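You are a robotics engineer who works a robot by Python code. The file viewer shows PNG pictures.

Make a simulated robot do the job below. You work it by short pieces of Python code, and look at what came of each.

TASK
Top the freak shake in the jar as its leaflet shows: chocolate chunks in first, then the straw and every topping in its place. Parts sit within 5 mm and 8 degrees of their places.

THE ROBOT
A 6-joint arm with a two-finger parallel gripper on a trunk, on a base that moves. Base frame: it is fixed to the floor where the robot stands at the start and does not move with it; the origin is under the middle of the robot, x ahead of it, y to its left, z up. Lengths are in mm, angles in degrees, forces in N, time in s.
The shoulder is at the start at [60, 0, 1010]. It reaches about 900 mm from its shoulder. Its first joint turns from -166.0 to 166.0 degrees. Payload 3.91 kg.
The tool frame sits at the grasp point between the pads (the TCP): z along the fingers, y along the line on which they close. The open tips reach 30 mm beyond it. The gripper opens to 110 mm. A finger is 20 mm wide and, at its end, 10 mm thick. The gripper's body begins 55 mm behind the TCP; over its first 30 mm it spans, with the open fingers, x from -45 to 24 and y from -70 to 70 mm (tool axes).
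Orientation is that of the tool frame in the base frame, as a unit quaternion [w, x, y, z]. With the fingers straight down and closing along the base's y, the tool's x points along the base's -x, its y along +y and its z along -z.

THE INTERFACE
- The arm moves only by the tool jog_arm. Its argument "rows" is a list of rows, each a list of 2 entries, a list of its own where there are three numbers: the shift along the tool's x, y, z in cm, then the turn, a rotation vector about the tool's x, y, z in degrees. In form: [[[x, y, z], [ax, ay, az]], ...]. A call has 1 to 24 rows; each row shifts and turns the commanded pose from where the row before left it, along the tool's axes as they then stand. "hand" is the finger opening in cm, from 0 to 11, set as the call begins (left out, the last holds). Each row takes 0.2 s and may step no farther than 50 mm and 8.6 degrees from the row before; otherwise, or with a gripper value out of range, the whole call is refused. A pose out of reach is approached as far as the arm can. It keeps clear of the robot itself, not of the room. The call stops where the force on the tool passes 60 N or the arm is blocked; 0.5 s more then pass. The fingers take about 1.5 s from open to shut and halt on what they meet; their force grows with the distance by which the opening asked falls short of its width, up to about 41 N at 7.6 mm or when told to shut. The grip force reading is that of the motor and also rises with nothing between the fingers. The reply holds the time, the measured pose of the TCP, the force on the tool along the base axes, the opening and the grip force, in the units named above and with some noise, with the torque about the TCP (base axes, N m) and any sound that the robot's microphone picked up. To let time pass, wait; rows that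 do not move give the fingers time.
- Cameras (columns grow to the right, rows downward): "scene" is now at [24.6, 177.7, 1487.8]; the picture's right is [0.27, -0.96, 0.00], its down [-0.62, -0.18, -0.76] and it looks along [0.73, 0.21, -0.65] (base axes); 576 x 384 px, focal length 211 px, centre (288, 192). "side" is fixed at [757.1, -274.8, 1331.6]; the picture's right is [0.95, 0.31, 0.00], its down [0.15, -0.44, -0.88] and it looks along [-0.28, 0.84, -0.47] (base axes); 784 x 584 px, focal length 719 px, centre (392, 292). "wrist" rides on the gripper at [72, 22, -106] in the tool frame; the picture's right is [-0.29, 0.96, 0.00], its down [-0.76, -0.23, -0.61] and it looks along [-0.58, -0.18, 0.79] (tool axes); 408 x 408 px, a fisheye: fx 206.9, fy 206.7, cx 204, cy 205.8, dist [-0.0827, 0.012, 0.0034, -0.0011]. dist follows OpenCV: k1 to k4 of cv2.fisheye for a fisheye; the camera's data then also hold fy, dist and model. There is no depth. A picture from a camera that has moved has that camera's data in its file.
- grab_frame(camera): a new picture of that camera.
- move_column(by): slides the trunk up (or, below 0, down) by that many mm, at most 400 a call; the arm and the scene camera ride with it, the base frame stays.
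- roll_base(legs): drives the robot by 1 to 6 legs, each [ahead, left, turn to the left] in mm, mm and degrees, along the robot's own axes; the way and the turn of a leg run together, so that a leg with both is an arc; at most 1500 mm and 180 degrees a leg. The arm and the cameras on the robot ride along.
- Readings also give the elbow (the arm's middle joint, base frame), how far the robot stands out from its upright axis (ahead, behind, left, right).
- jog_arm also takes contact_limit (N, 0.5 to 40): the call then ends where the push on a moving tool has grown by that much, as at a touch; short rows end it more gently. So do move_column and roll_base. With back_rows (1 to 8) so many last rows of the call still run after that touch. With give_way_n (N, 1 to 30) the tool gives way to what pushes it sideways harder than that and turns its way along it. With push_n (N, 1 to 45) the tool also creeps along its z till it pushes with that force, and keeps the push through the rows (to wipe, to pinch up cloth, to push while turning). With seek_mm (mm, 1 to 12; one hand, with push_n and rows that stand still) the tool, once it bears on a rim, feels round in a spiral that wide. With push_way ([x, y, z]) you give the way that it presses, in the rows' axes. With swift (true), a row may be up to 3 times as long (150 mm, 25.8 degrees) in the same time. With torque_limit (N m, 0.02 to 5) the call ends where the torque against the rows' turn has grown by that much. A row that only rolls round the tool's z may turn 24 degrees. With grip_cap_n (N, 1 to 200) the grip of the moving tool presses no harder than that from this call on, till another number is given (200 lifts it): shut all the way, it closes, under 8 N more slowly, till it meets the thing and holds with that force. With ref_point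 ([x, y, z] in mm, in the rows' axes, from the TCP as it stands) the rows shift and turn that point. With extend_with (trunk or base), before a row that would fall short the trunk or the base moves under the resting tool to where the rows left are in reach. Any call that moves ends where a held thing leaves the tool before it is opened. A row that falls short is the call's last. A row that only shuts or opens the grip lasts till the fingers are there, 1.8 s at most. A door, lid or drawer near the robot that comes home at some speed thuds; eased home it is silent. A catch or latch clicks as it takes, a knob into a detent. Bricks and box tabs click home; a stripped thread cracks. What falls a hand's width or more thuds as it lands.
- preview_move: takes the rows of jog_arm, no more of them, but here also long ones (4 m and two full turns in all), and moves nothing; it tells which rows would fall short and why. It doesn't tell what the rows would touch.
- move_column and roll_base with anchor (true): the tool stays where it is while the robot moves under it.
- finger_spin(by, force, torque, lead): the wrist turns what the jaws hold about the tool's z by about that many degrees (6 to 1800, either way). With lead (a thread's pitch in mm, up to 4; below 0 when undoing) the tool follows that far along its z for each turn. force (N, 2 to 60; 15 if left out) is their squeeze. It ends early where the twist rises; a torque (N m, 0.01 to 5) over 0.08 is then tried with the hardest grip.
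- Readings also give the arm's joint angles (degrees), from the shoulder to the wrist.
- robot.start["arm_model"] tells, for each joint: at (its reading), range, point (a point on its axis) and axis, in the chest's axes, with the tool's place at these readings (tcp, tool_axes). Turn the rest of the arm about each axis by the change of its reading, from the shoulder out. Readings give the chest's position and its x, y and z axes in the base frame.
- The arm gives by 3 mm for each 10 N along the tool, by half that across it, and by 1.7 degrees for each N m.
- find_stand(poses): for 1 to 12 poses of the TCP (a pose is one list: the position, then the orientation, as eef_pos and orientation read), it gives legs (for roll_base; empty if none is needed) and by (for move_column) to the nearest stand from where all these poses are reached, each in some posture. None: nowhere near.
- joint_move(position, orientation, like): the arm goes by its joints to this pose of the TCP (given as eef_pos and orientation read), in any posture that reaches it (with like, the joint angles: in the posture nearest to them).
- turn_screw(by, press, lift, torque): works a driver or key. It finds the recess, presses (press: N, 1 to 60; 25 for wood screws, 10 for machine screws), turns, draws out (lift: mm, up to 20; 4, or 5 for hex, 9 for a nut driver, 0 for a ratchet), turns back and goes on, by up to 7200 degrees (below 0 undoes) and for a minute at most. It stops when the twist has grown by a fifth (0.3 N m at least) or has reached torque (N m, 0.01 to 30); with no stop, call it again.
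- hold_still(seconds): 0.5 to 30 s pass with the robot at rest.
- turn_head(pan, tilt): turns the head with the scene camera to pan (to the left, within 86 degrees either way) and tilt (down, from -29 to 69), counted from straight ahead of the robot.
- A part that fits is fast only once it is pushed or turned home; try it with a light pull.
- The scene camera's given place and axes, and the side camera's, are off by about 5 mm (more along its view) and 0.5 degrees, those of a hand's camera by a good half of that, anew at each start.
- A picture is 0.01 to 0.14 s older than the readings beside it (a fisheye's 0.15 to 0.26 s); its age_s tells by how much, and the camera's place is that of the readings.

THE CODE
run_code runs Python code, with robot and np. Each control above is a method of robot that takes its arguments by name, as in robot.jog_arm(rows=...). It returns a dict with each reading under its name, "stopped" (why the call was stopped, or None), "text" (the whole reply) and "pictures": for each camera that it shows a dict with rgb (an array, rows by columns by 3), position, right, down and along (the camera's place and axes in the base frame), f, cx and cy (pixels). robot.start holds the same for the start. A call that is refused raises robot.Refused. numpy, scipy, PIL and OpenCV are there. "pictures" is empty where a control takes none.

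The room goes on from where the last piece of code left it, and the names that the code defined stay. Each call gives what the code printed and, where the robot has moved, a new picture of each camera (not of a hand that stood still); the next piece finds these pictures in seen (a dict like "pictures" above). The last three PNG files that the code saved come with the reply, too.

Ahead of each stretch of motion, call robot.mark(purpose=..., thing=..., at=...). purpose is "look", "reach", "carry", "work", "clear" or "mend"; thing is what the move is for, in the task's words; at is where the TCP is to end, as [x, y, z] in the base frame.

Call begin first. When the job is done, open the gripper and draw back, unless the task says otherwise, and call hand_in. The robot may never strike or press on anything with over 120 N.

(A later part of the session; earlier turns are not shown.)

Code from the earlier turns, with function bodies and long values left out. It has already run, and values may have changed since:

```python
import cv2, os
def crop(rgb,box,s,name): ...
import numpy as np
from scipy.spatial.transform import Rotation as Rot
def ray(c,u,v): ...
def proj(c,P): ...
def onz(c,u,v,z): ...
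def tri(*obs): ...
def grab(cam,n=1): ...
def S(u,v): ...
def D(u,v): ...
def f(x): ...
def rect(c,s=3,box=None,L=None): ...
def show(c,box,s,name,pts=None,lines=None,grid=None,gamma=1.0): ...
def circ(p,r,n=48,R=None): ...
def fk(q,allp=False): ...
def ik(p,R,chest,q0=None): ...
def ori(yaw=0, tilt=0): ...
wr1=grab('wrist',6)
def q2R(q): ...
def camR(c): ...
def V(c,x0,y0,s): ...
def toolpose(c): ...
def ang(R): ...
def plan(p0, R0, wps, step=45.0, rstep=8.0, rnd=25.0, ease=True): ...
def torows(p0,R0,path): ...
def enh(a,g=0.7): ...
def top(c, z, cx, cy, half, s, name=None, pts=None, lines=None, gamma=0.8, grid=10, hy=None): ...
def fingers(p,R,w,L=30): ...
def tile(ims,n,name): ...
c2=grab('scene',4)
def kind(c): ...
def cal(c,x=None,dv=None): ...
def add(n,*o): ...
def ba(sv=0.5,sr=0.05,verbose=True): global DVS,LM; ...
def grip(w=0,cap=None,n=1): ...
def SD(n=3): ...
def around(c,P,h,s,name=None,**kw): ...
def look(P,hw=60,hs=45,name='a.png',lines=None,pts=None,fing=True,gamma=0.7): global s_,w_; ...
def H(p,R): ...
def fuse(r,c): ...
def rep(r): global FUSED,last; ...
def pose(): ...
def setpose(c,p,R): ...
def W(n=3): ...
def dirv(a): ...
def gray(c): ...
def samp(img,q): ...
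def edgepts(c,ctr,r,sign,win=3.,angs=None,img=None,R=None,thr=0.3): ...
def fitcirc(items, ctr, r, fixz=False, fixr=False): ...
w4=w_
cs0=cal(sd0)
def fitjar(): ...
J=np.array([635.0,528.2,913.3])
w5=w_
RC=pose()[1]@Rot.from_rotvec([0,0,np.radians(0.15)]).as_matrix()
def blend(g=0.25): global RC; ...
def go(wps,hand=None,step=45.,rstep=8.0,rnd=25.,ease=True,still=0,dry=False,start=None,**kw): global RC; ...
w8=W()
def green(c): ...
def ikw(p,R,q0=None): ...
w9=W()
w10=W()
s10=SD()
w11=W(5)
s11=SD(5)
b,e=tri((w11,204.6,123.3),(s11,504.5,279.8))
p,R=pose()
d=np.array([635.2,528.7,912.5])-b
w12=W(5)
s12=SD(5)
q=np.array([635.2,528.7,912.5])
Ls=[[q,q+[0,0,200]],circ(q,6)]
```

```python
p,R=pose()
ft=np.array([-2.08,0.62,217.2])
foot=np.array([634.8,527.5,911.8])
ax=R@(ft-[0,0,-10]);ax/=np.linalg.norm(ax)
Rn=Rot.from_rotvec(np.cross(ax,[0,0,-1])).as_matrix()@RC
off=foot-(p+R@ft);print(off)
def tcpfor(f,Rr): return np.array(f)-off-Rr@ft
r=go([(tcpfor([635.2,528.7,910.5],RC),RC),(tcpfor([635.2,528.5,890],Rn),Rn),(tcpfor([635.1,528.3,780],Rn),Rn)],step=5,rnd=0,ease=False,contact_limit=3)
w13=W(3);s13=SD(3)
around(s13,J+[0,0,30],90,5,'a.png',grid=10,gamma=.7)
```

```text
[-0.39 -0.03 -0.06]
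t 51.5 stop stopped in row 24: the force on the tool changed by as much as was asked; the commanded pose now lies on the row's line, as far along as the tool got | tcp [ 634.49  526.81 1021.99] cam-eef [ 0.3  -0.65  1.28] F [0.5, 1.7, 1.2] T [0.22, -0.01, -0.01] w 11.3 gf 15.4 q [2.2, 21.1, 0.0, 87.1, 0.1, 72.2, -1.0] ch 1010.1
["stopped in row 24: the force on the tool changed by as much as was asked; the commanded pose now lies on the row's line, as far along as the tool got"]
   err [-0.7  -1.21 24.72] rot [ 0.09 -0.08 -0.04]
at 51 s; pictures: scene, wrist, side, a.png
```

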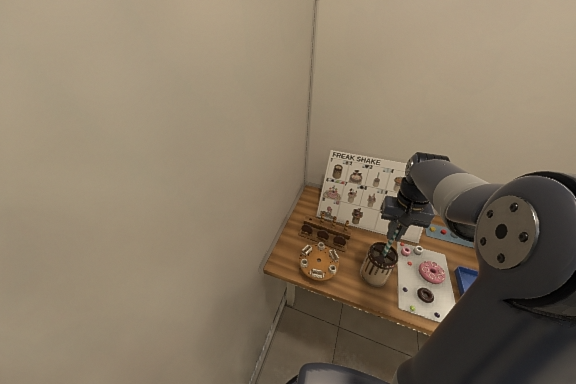

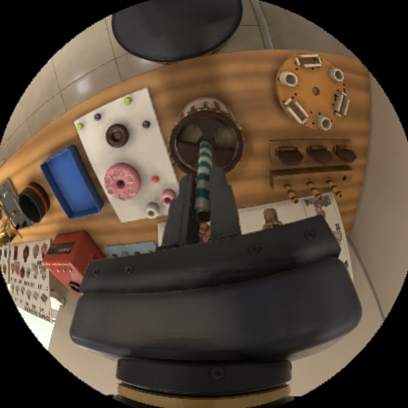

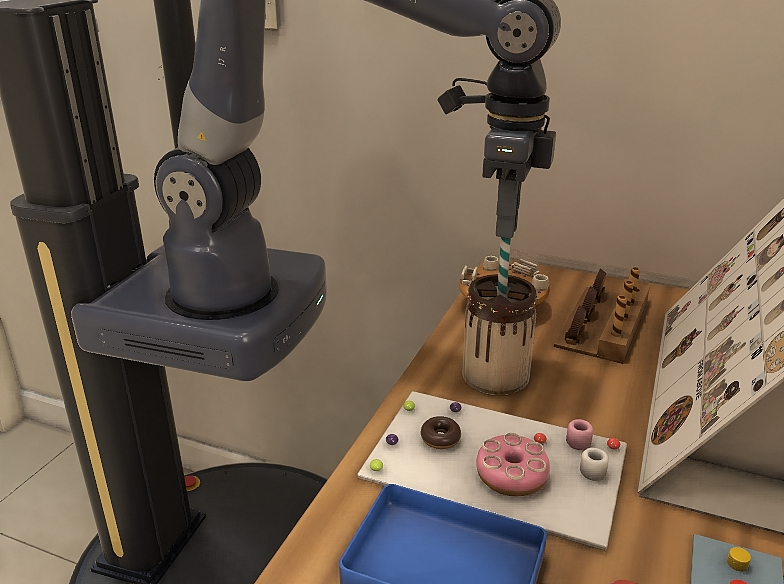

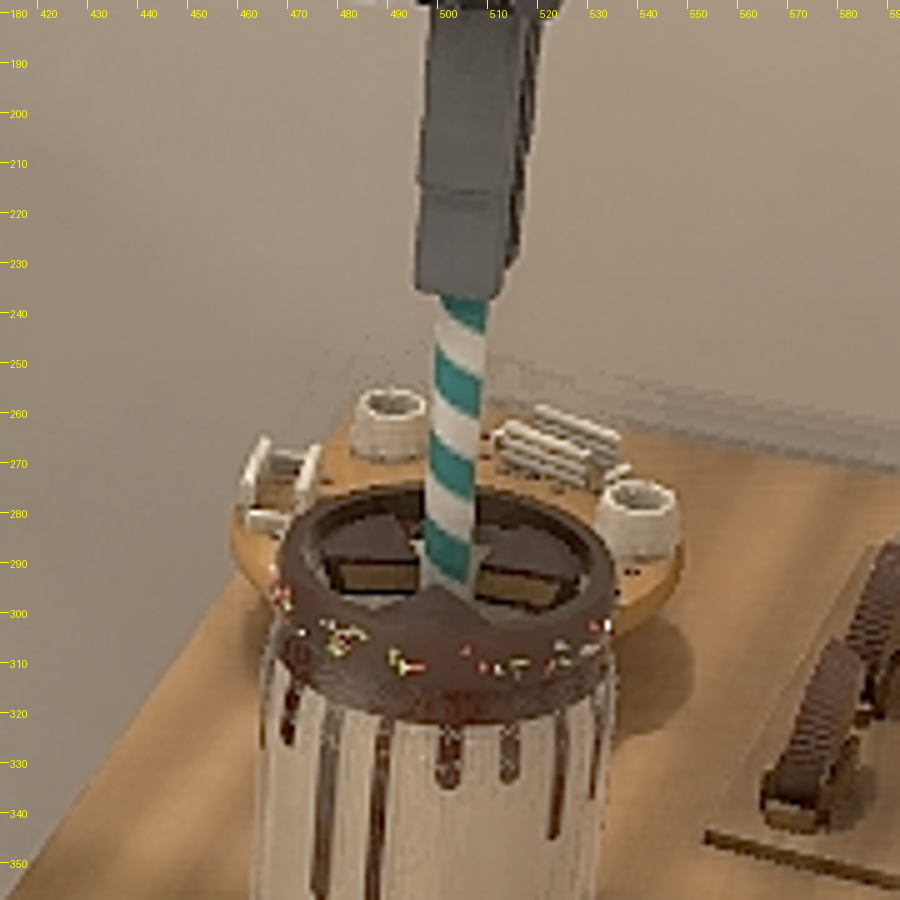

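```python
p,R=pose()
r=go([(p+[0.3,1.3,-3],None),(p+[0.4,1.4,-26],None)],step=3,rnd=0,ease=False,contact_limit=4,still=0)
w13=W(3);s13=SD(3)
p,R=pose()
Ls=[[p+R@[0,0,-9],p+R@[0,0,115]]]
tile([show(w13,(160,95,250,235),6,None,lines=Ls+[circ(J,35.4)],grid=10,gamma=.7),show(s13,(455,210,545,350),6,None,lines=Ls+[circ(J,35.4)],grid=10,gamma=.7)],2,'b.png')
```

```text
t 52.5 stop stopped in row 2: the force on the tool changed by as much as was asked; the commanded pose now lies on the row's line, as far along as the tool got | tcp [ 634.98  527.39 1021.28] cam-eef [ 0.59 -0.37 -0.06] F [0.8, 0.6, 1.8] T [0.11, -0.04, -0.01] w 11.3 gf 14.8 q [2.0, 21.0, 0.0, 87.2, -0.1, 72.1, -0.8] ch 1010.1
["stopped in row 2: the force on the tool changed by as much as was asked; the commanded pose now lies on the row's line, as far along as the tool got"]
   err [ 0.09 -0.82 25.3 ] rot [-0.07 -0.17  0.03]
at 52 s; pictures: scene, wrist, side, b.png
```

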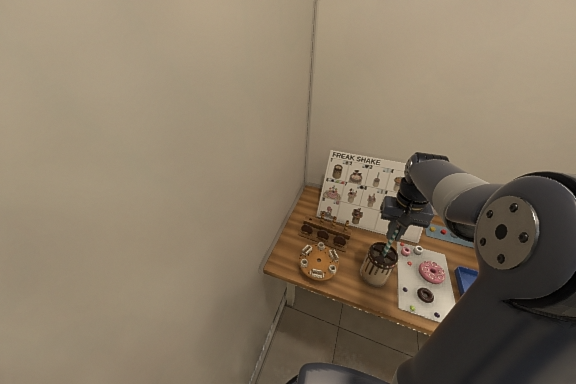

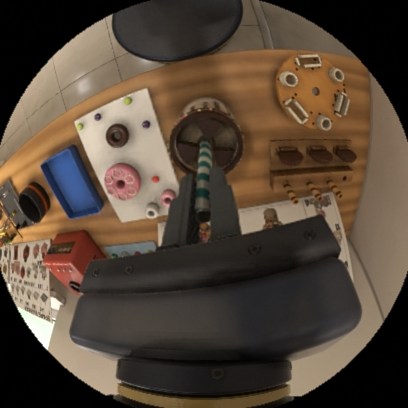

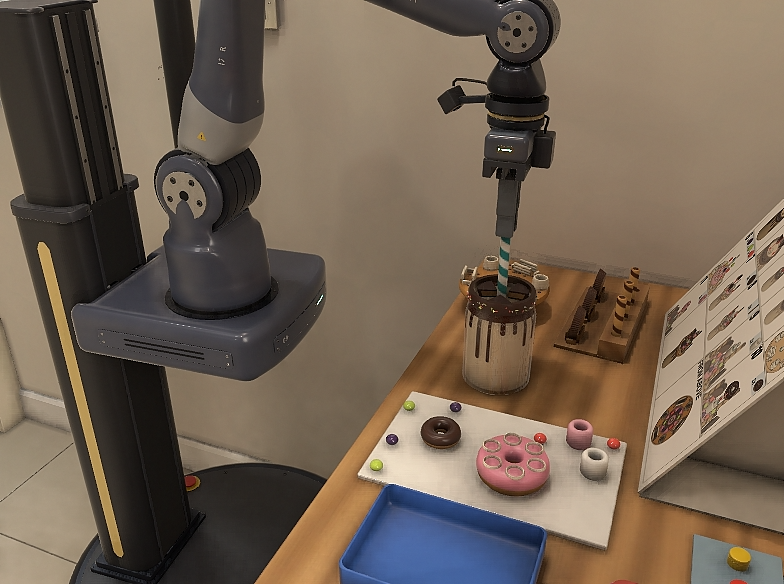

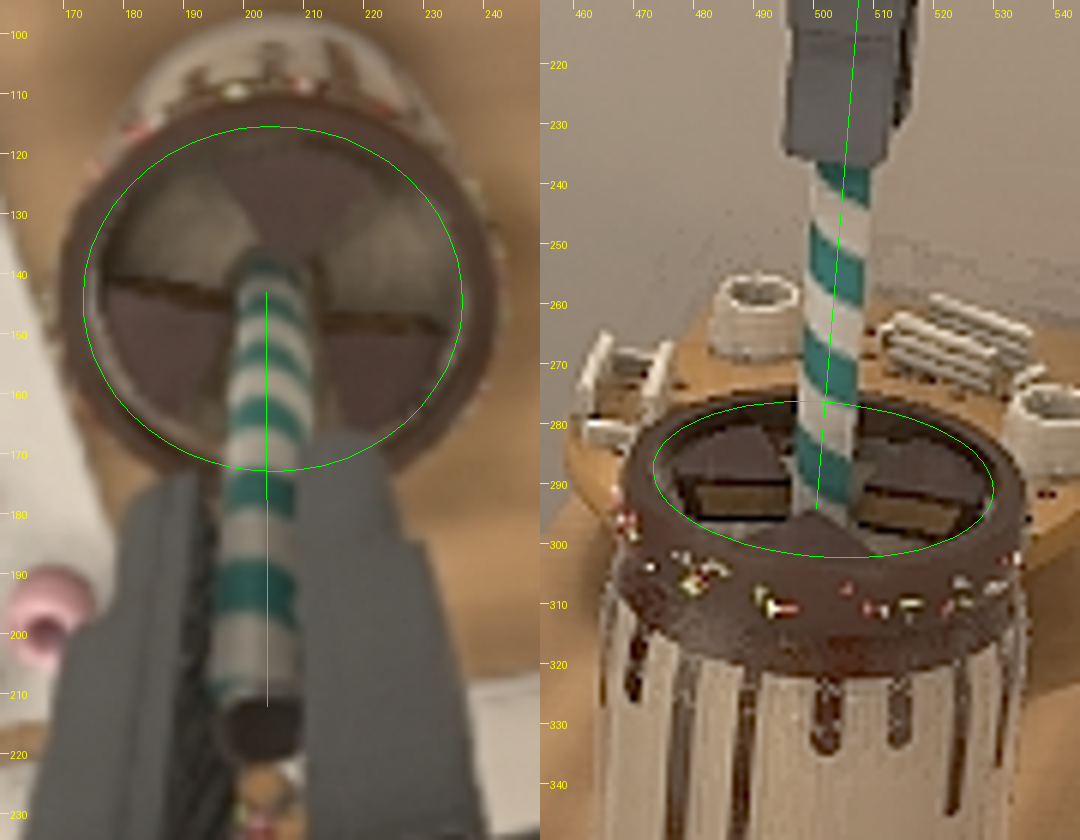

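```python
robot.mark(purpose='work',thing='straw',at=[635,528,1020])
p,R=pose()
r=go([(p+[0.1,0.6,-8],None)],step=1.5,rnd=0,ease=False,contact_limit=8)
w13=W(3);s13=SD(3)
p,R=pose()
Ls=[[p+R@[0,0,-9],p+R@[0,0,115]]]
tile([show(w13,(160,95,250,235),6,None,lines=Ls+[circ(J,35.4)],grid=10,gamma=.7),show(s13,(455,210,545,350),6,None,lines=Ls+[circ(J,35.4)],grid=10,gamma=.7)],2,'b.png')
```

```text
t 53.9 stop stopped in row 5: the force on the tool changed by as much as was asked; the commanded pose now lies on the row's line, as far along as the tool got | tcp [ 634.97  527.29 1022.32] cam-eef [ 0.9  -0.7   0.39] F [0.5, -0.6, 1.1] T [0.03, -0.06, -0.02] w 11.3 gf 15.1 q [1.9, 21.2, 0.0, 87.0, -0.2, 72.2, -0.7] ch 1010.0
["stopped in row 5: the force on the tool changed by as much as was asked; the commanded pose now lies on the row's line, as far along as the tool got"]
   err [-0.11 -0.7   9.03] rot [-0.1   0.   -0.01]
at 54 s; pictures: scene, wrist, side, b.png
```

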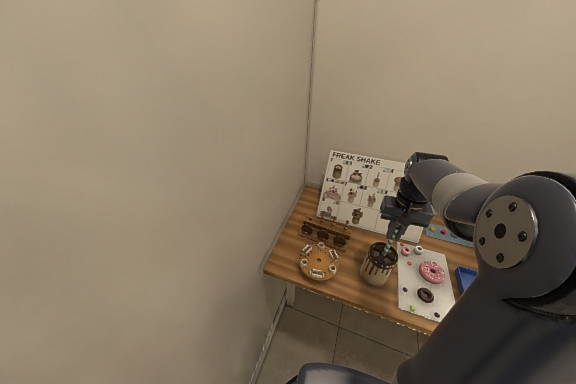

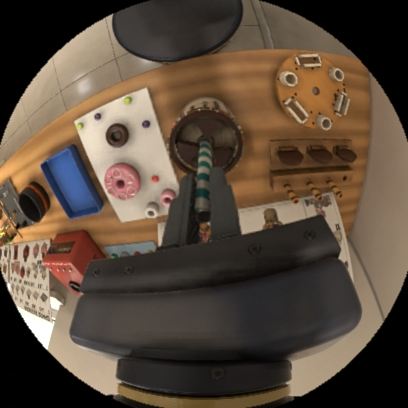

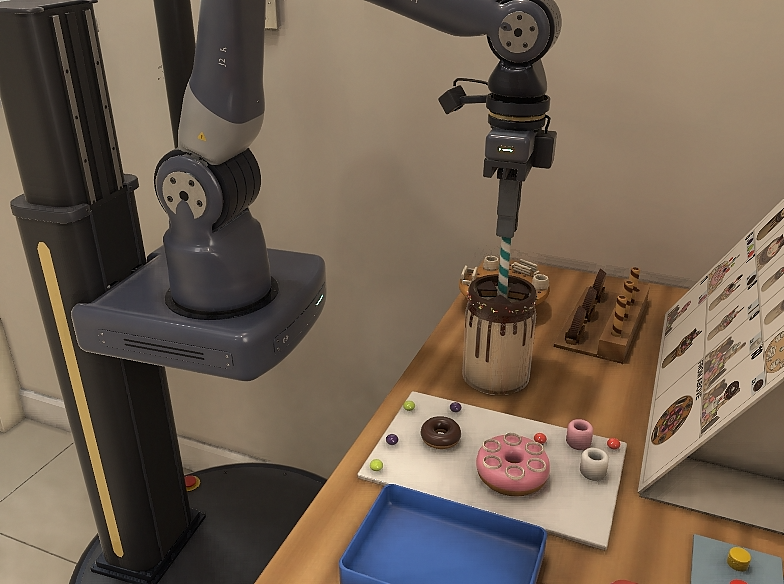

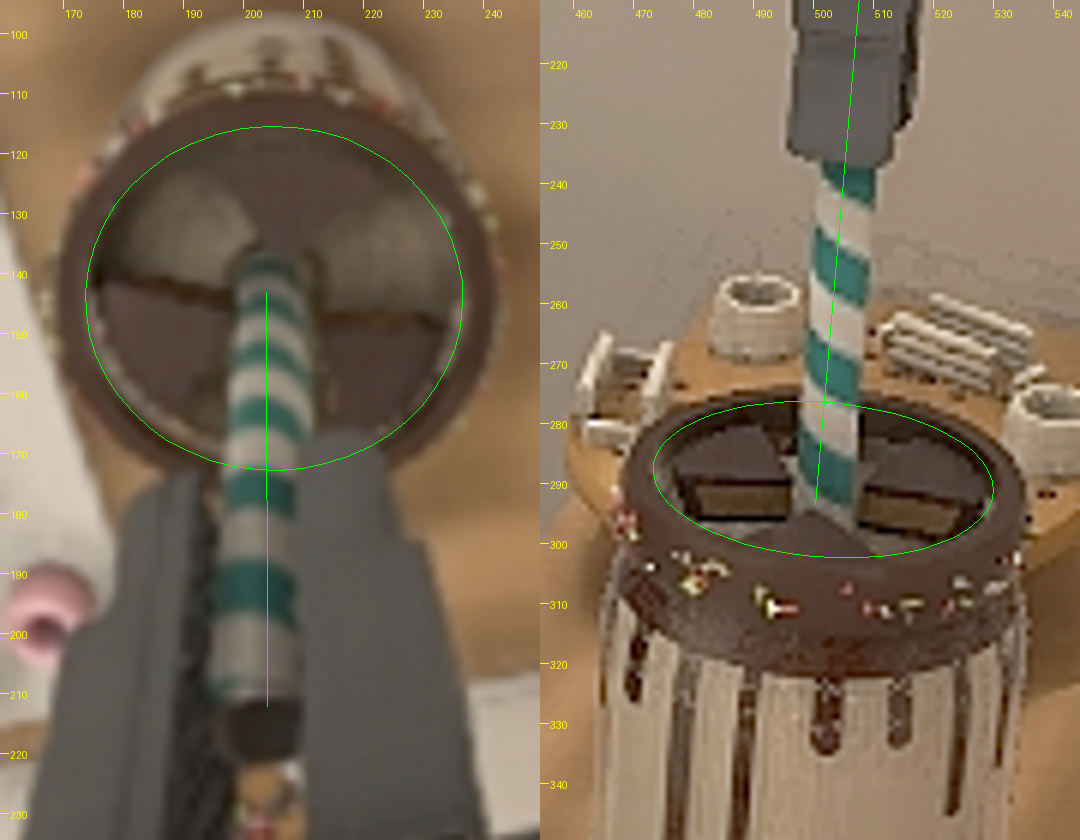

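```python
robot.mark(purpose='clear',thing='straw',at=[660,528,1050])
r=grip(33)
p,R=pose()
robot.mark(purpose='reach',thing='cookie lid',at=[661,723.5,859])
r=go([(p+[28,0,22],None),([668,600,1045],None),([663,715,960],ori(3)),([661.3,723.5,885],ori(3))],rnd=22)
w14=W(5);s14=SD(5)
top(w14,841.5,607,721,85,7,'a.png',pts=[LM['sockA'],LM['sockB'],LM['sockC']],gamma=.7)
tile([show(s14,(455,180,575,330),6,None,grid=10,gamma=.7),show(w14,(140,40,270,200),6,None,grid=10,gamma=.7)],2,'b.png')
```

```text
t 54.7 stop None | tcp [ 634.49  527.5  1021.91] cam-eef [ 0.96 -0.68  0.38] F [-0.5, 0.0, 0.7] T [-0.02, -0.01, 0.0] w 32.8 gf 0.1 q [1.9, 21.1, 0.0, 87.1, -0.2, 72.1, -0.6] ch 1010.1
['mean force: [0.09, -0.26, 0.17]']
t 57.4 stop None | tcp [662.12 721.18 885.05] cam-eef [-0.94  2.27 -0.16] F [-0.1, -0.4, -0.2] T [0.0, -0.03, -0.03] w 32.8 gf 0.0 q [-21.9, 41.1, 0.0, 83.1, 0.0, 56.0, 20.3] ch 1010.1
   err [ 0.82 -2.32  0.05] rot [-0.1   0.13 -0.16]
at 57 s; pictures: scene, wrist, side, a.png, b.png
```

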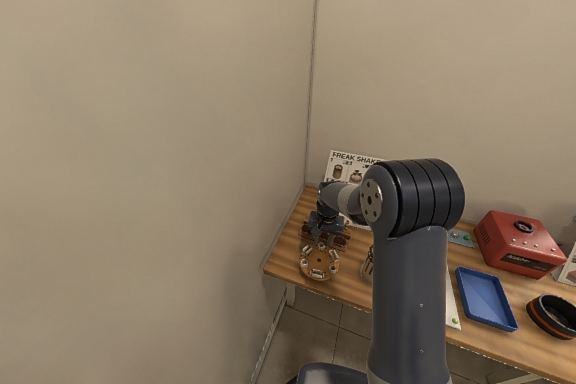

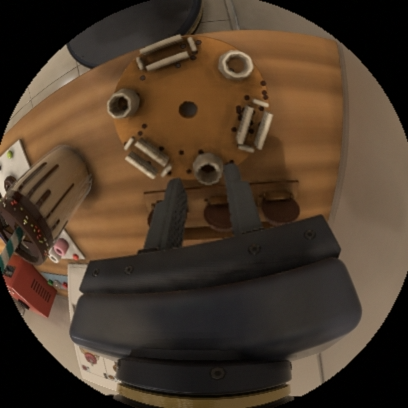

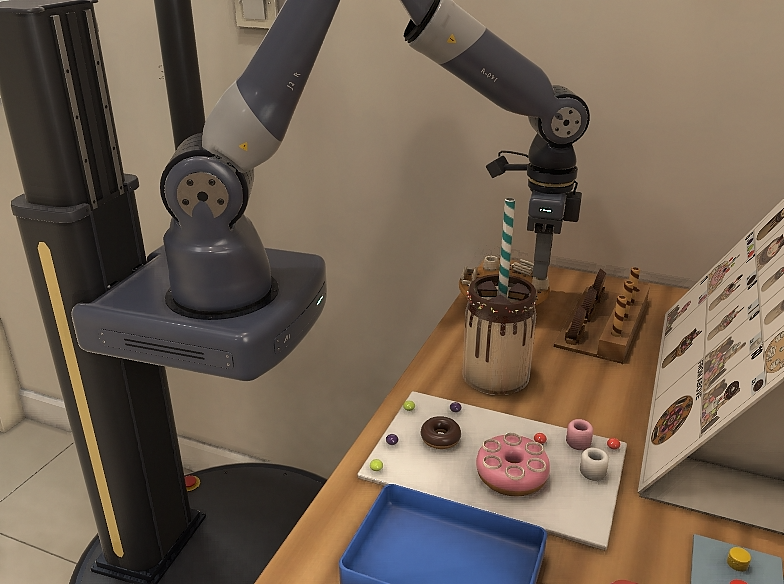

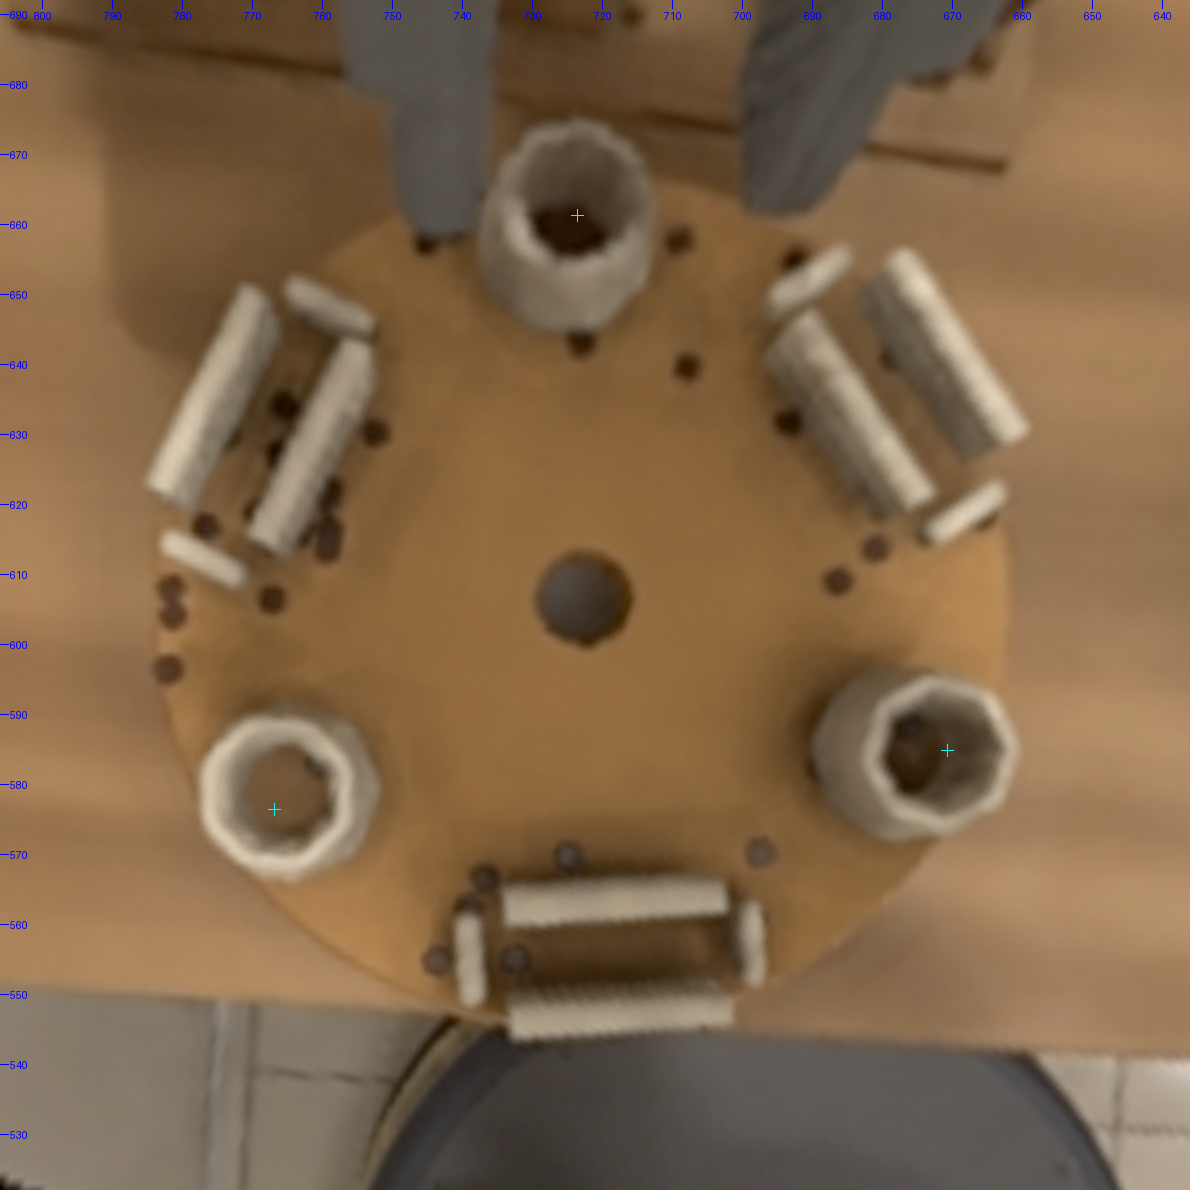

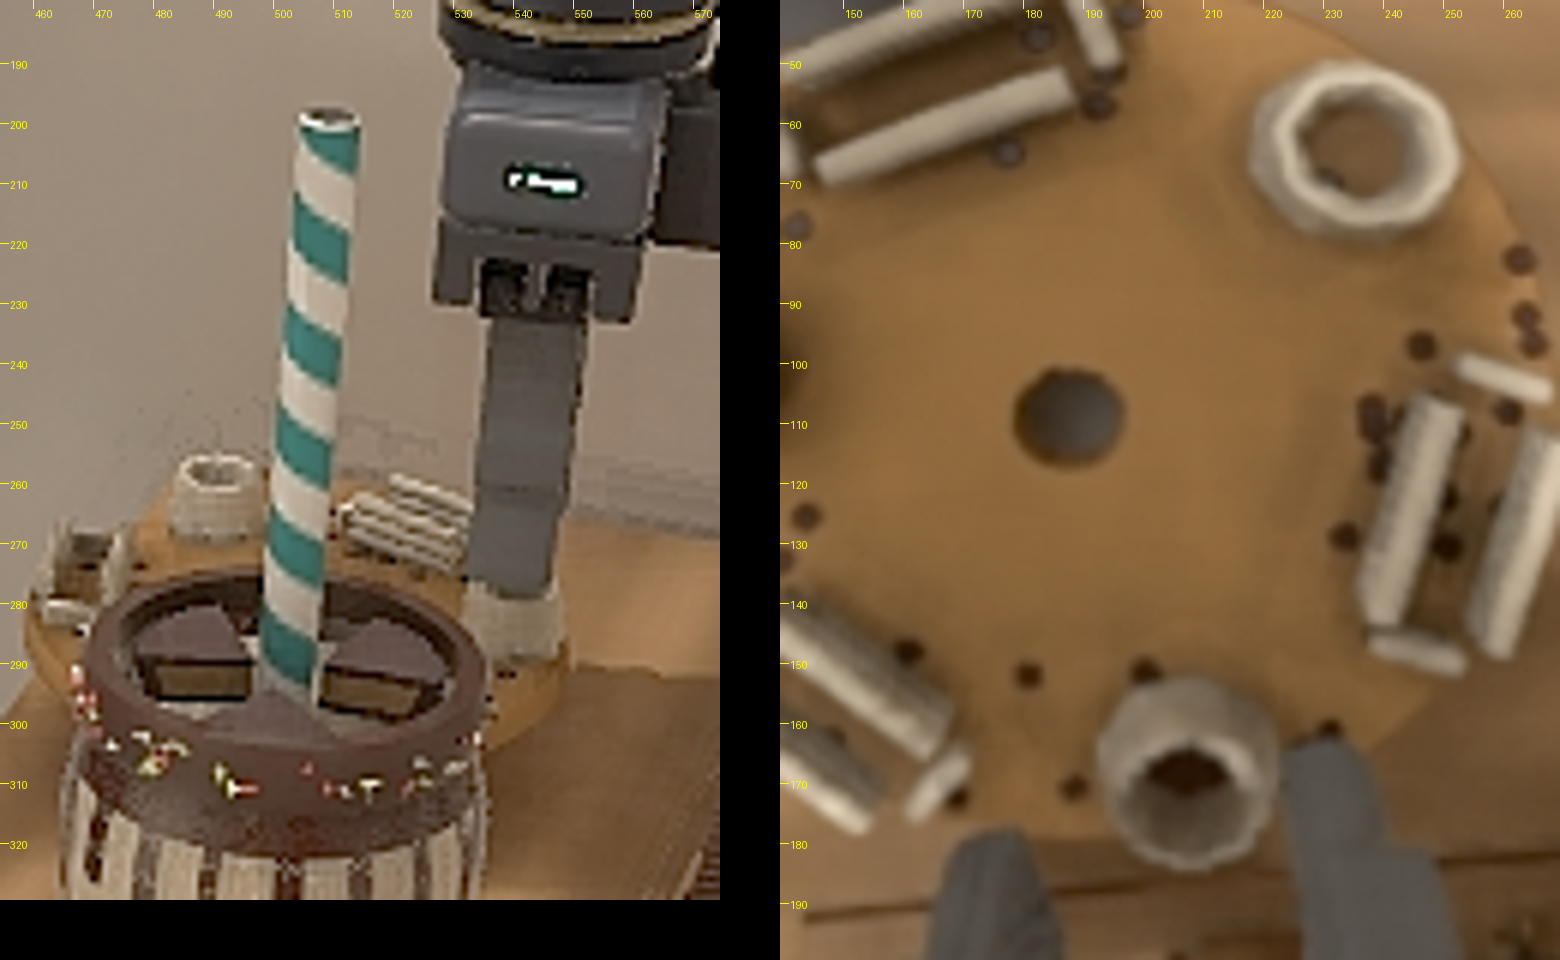

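```python
def patch(c,z,cx,cy,h,s=3):
    xs=cx+h-np.arange(int(2*h*s))/s;ys=cy+h-np.arange(int(2*h*s))/s
    Y,X=np.meshgrid(ys,xs);q=proj(c,np.stack([X,Y,0*X+z],-1).reshape(-1,3)).reshape(X.shape+(2,))
    a=cv2.GaussianBlur(samp(gray(c),q),(0,0),0.7*s);a=a-a.mean();return a/(np.linalg.norm(a)+1e-6)
def sweep(c0,others,p,h,zs):
    o=np.array(c0['position']);best=[]
    for c in others:
        sc=[]
        for z in zs:
            q=o+(np.array(p)-o)*(z-o[2])/(p[2]-o[2]);sc.append((patch(c0,z,q[0],q[1],h)*patch(c,z,q[0],q[1],h)).sum())
        k=int(np.argmax(sc));best.append((float(zs[k]),round(float(sc[k]),2)))
    return best
zs=np.arange(815,852,0.5)
for n,p,h in [('hole',(606.5,722.5,841.5),11),('chips',(611.5,683.5,841.5),6),('chip2',(639.5,708,841.5),4),('sockB',(578,766.5,841.5),12),('sockC',(584.5,671.5,841.5),12),('sockA',(664.5,724,841.5),11)]:
    print(n,sweep(w14,[w4,w5,w8,w9,w13,cal(wr1),cs0],p,h,zs))
tile([top(c,826,607,721,78,4,gamma=.7,grid=20) for c in(w14,w4,w9,w13)],2,'a.png')
tile([show(w8,(150,0,300,60),8,None,grid=10,gamma=.7),show(w5,(305,60,395,165),8,None,grid=10,gamma=.7)],1,'b.png')
```

```text
hole [(826.5, 0.88), (827.5, 0.92), (838.5, 0.27), (822.0, 0.92), (829.0, 0.87), (822.0, 0.83), (834.0, 0.35)]
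chips [(825.5, 0.65), (826.5, 0.87), (824.5, 0.58), (823.5, 0.73), (826.0, 0.86), (820.0, 0.82), (832.0, 0.4)]
chip2 [(826.0, 0.72), (827.0, 0.95), (825.0, 0.79), (823.0, 0.46), (827.0, 0.95), (819.0, 0.76), (850.5, 0.59)]
sockB [(841.0, 0.83), (842.5, 0.85), (815.0, 0.0), (837.0, 0.83), (843.0, 0.84), (835.5, 0.84), (841.5, 0.65)]
sockC [(840.5, 0.72), (841.5, 0.8), (839.5, 0.7), (838.5, 0.82), (841.0, 0.75), (835.5, 0.81), (840.5, 0.45)]
sockA [(841.5, 0.82), (842.5, 0.87), (840.5, 0.81), (839.0, 0.6), (843.0, 0.86), (834.0, 0.76), (841.5, 0.57)]
at 57 s; pictures: a.png, b.png
```

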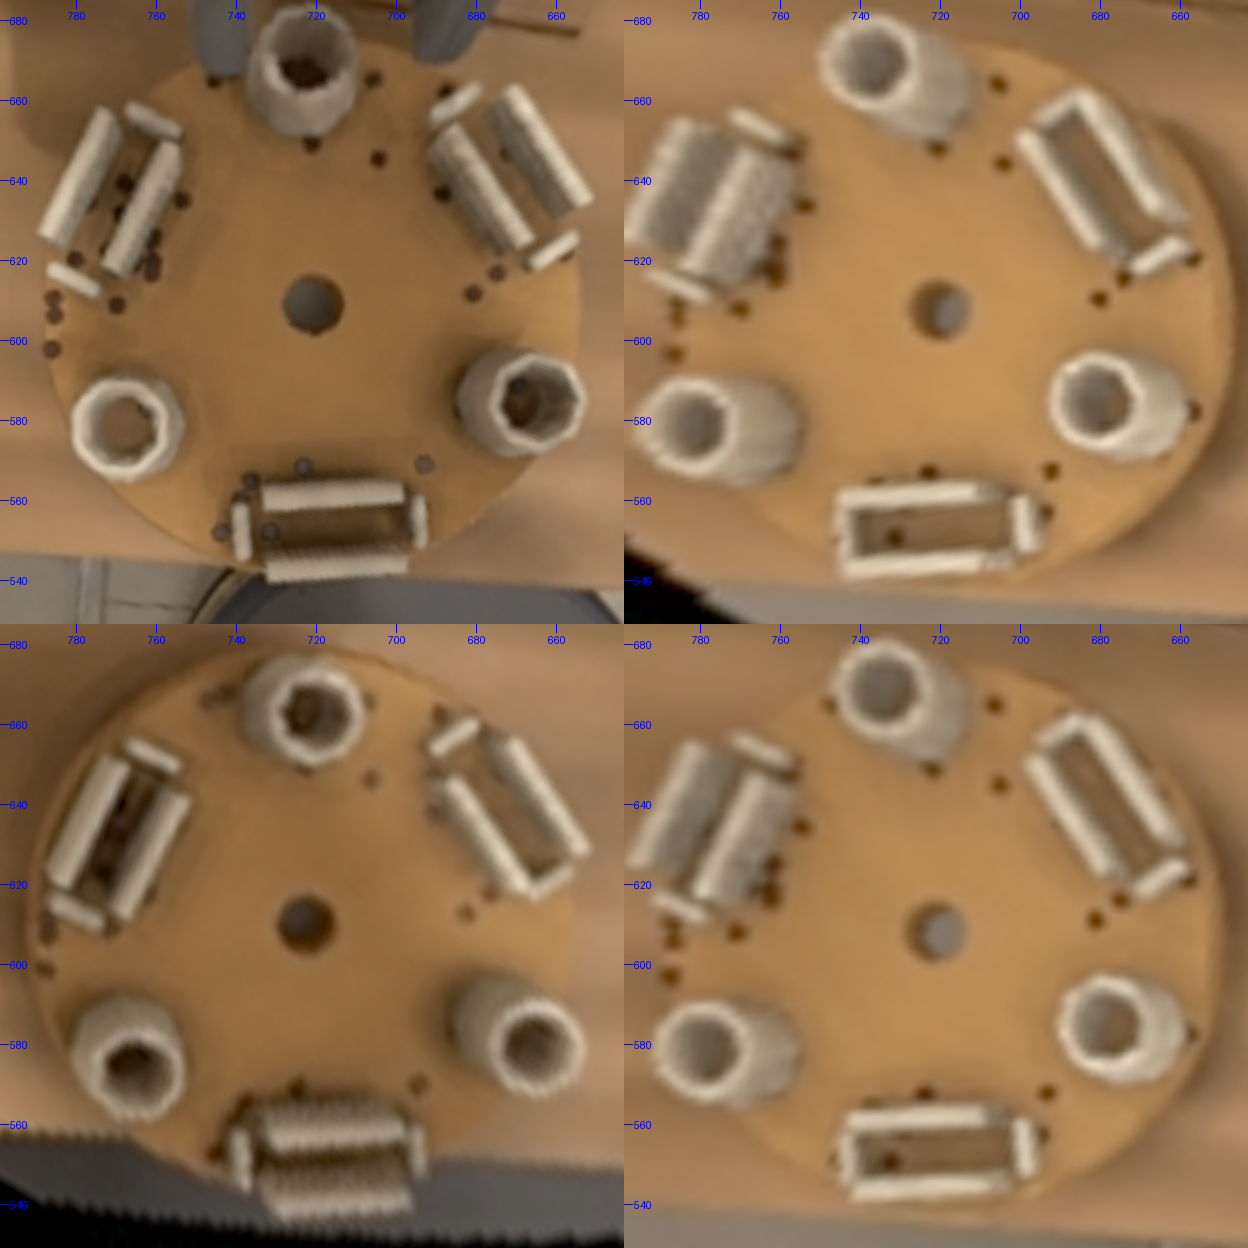

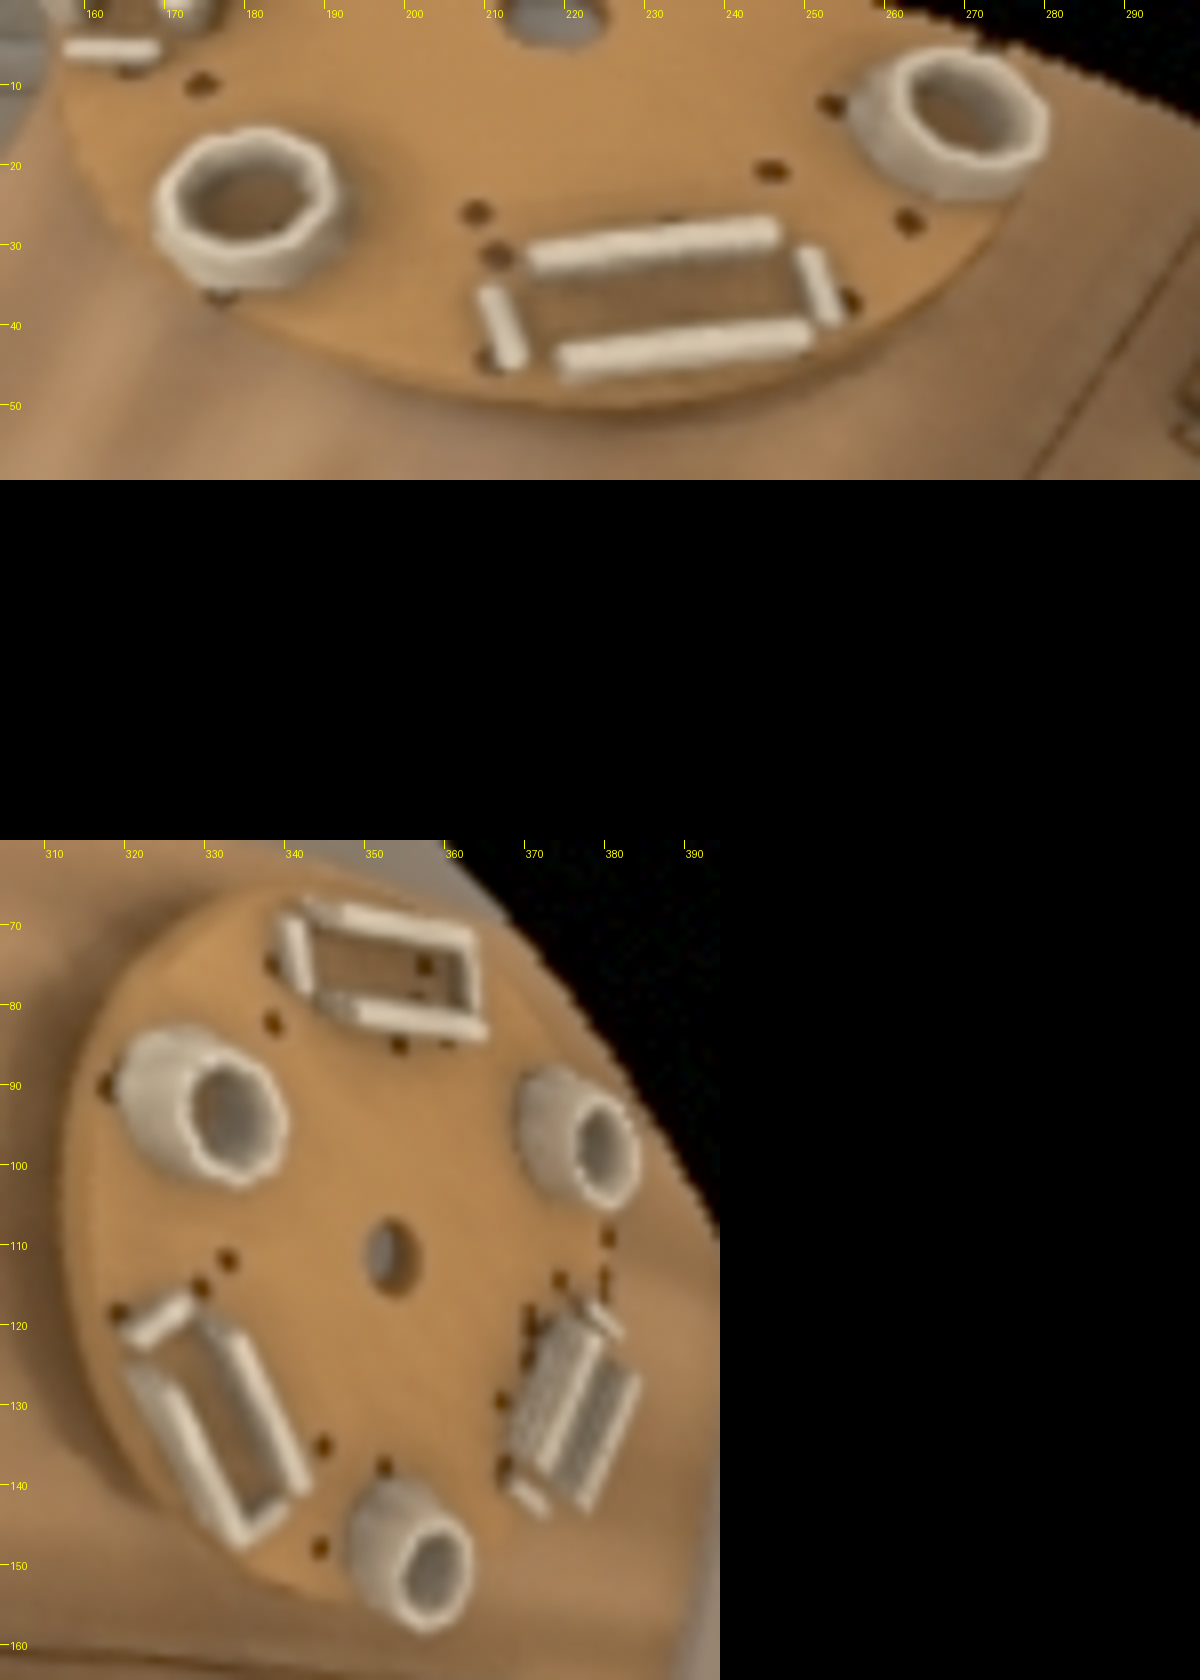

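```python
r=go([([663.5,723.8,858],ori(3.2))],step=12,hand=36)
r=grip(0,cap=200)
w15=W(5);s15=SD(3);p15=pose()
robot.mark(purpose='carry',thing='cookie lid',at=[690,528,956])
p,R=pose()
r=go([(p+[0,0,20],None)],step=7,still=2)
w16=W(5);s16=SD(3)
tile([show(w15,(90,0,300,220),4,None,grid=10,gamma=.7),show(w16,(90,0,300,220),4,None,grid=10,gamma=.7),show(s15,(445,225,565,315),7,None,grid=10,gamma=.7),show(s16,(445,225,565,315),7,None,grid=10,gamma=.7)],2,'b.png')
```

```text
t 58.5 stop None | tcp [662.34 725.38 857.07] cam-eef [-0.54 -2.06  0.91] F [0.0, -0.1, -0.8] T [-0.01, -0.02, 0.01] w 36.1 gf 0.0 q [-22.4, 44.0, 0.0, 83.8, -0.2, 51.9, 20.4] ch 1010.1
   err [-1.16  1.58 -0.93] rot [-0.15 -0.17  0.17]
t 59.3 stop None | tcp [662.31 726.08 857.67] cam-eef [ 1.71 -1.74  0.23] F [0.8, -0.2, 0.2] T [-0.04, 0.0, 0.01] w 24.0 gf 41.3 q [-22.5, 44.1, 0.0, 83.5, -0.2, 52.2, 20.5] ch 1010.1
['mean force: [0.16, 0.06, 0.37]']
t 60.6 stop None | tcp [663.34 725.02 877.96] cam-eef [0.47 0.72 0.88] F [-0.4, -0.7, -1.5] T [0.0, -0.08, 0.0] w 24.0 gf 40.7 q [-22.5, 42.0, 0.0, 83.1, -0.2, 54.7, 20.5] ch 1010.1
['mean force: [-0.37, -0.07, -0.94]']
   err [ 1.03 -1.06  0.3 ] rot [-0.11 -0.24  0.16]
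at 61 s; pictures: scene, wrist, side, b.png
```

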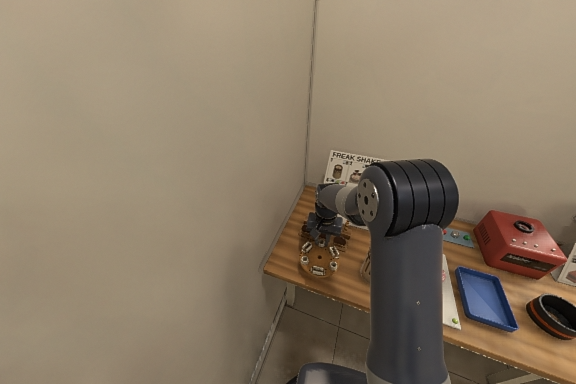

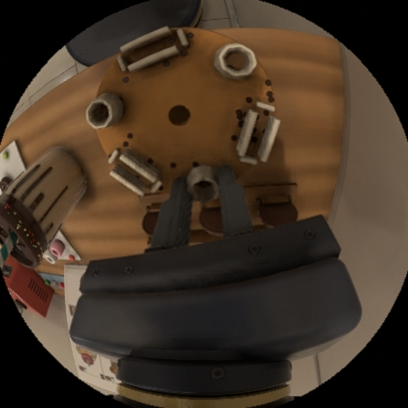

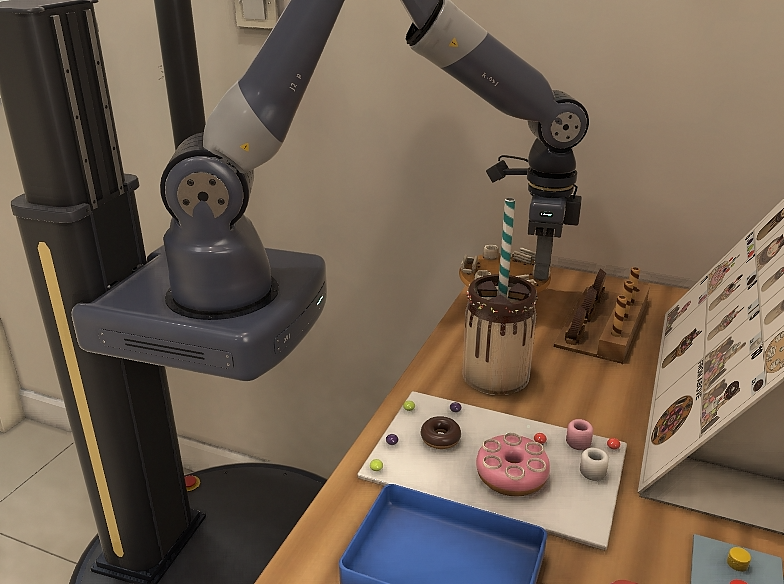

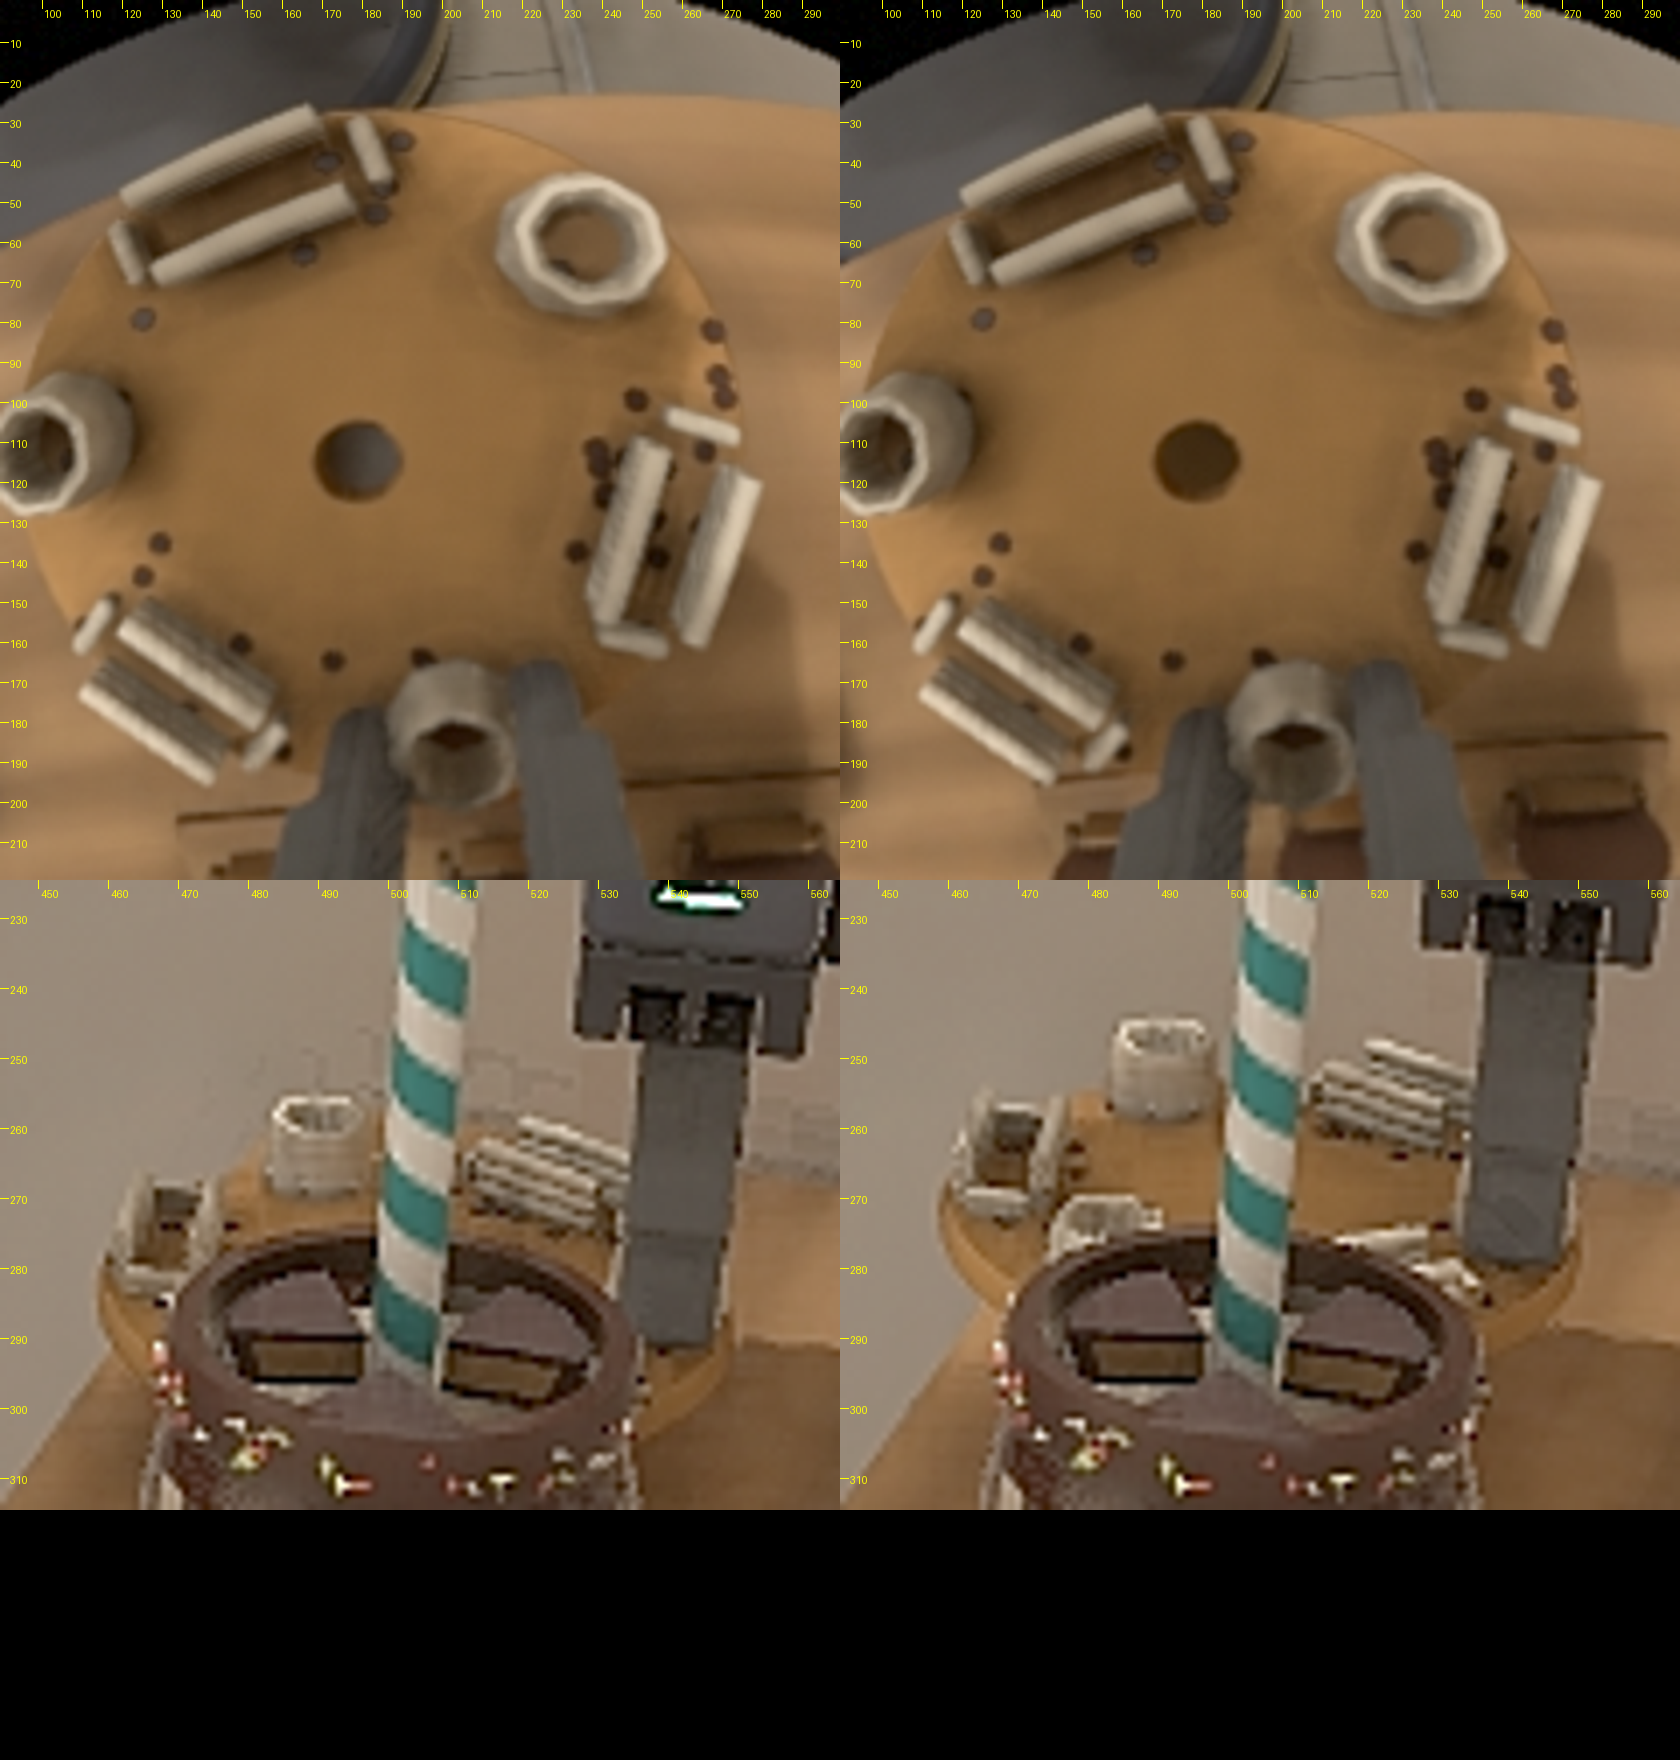

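```python
WT=cal(setpose(w16['raw'],np.zeros(3),np.eye(3)))   # wrist camera in the tool frame
def intool(c): o=dict(WT);o['rgb']=c['rgb'];return o
def ontool(u,v,z): return onz(WT,u,v,z)
zc=857.4-826
h0=ontool(178.8,114.6,zc);print(h0)
wt=intool(w16);q=edgepts(wt,h0,7.4,1,win=2);x=fitcirc([(wt,q)],h0,7.4,fixz=True);HOLE=np.r_[x[:2],zc]
sB=ontool(236,59.5,zc-17);sC=ontool(99,114,zc-17);sA=ontool(204,191,zc-17);print(sA,sB,sC,(sA+sB+sC)/3)
for s in(sA,sB,sC): print(np.degrees(np.arctan2(*(s-(sA+sB+sC)/3)[[1,0]])))
st,e=tri((s14,509.3,199.3),(cal(grab('scene',3)),*proj(cal(c2),[635,528,1032])[0]));print(st,e)
print([onz(s14,509.3,199.3,z) for z in(1030,1032,1034)])
Rp=ori(-7)
def tcp_hole(P,Rr,hole): return np.array(P,float)-Rr@hole
t=tcp_hole([635.3,528,1056],Rp,HOLE);print(t)
p,R=pose()
r=go([(p+[0,-5,90],None),([680,625,1095],ori(-4)),(t+[0,15,8],Rp),(t,Rp)],step=36,rnd=25)
w17=W(5);s17=SD(5);p,R=pose();hw=p+R@HOLE;print(hw)
Ls=[circ(hw,7.4),circ([635.3,528,1032],6),circ(hw,68)]
tile([around(w17,hw,30,12,lines=Ls,grid=10,gamma=.6),around(s17,hw,72,5,lines=Ls,grid=10,gamma=.6)],2,'b.png')
```

```text
[55.43 -1.15 31.4 ]
circle [55.13 -1.37 31.4   7.56] n 62 med 0.12
[ 0.4   0.14 14.4 ] [83.49 44.48 14.4 ] [ 80.6  -47.65  14.4 ] [54.83 -1.01 14.4 ]
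178.7894546756467
57.791745681142004
-61.08197186135831
[ 635.25  529.29 1032.27] [0.5, 0.5]
[array([ 634.55,  536.36, 1030.  ]), array([ 635.38,  530.99, 1032.  ]), array([ 636.22,  525.63, 1034.  ])]
[ 690.19  522.65 1087.4 ]
t 63.9 stop None | tcp [ 688.28  523.56 1085.6 ] cam-eef [-0.41  0.19  0.99] F [0.8, -0.4, -1.0] T [0.02, -0.07, 0.0] w 24.0 gf 41.1 q [2.3, 26.3, 0.0, 68.5, -0.2, 85.5, 5.8] ch 1010.1
   err [-1.91  0.91 -1.8 ] rot [-0.29  0.23  0.14]
[ 633.25  528.62 1054.39]
at 64 s; pictures: scene, wrist, side, b.png
```

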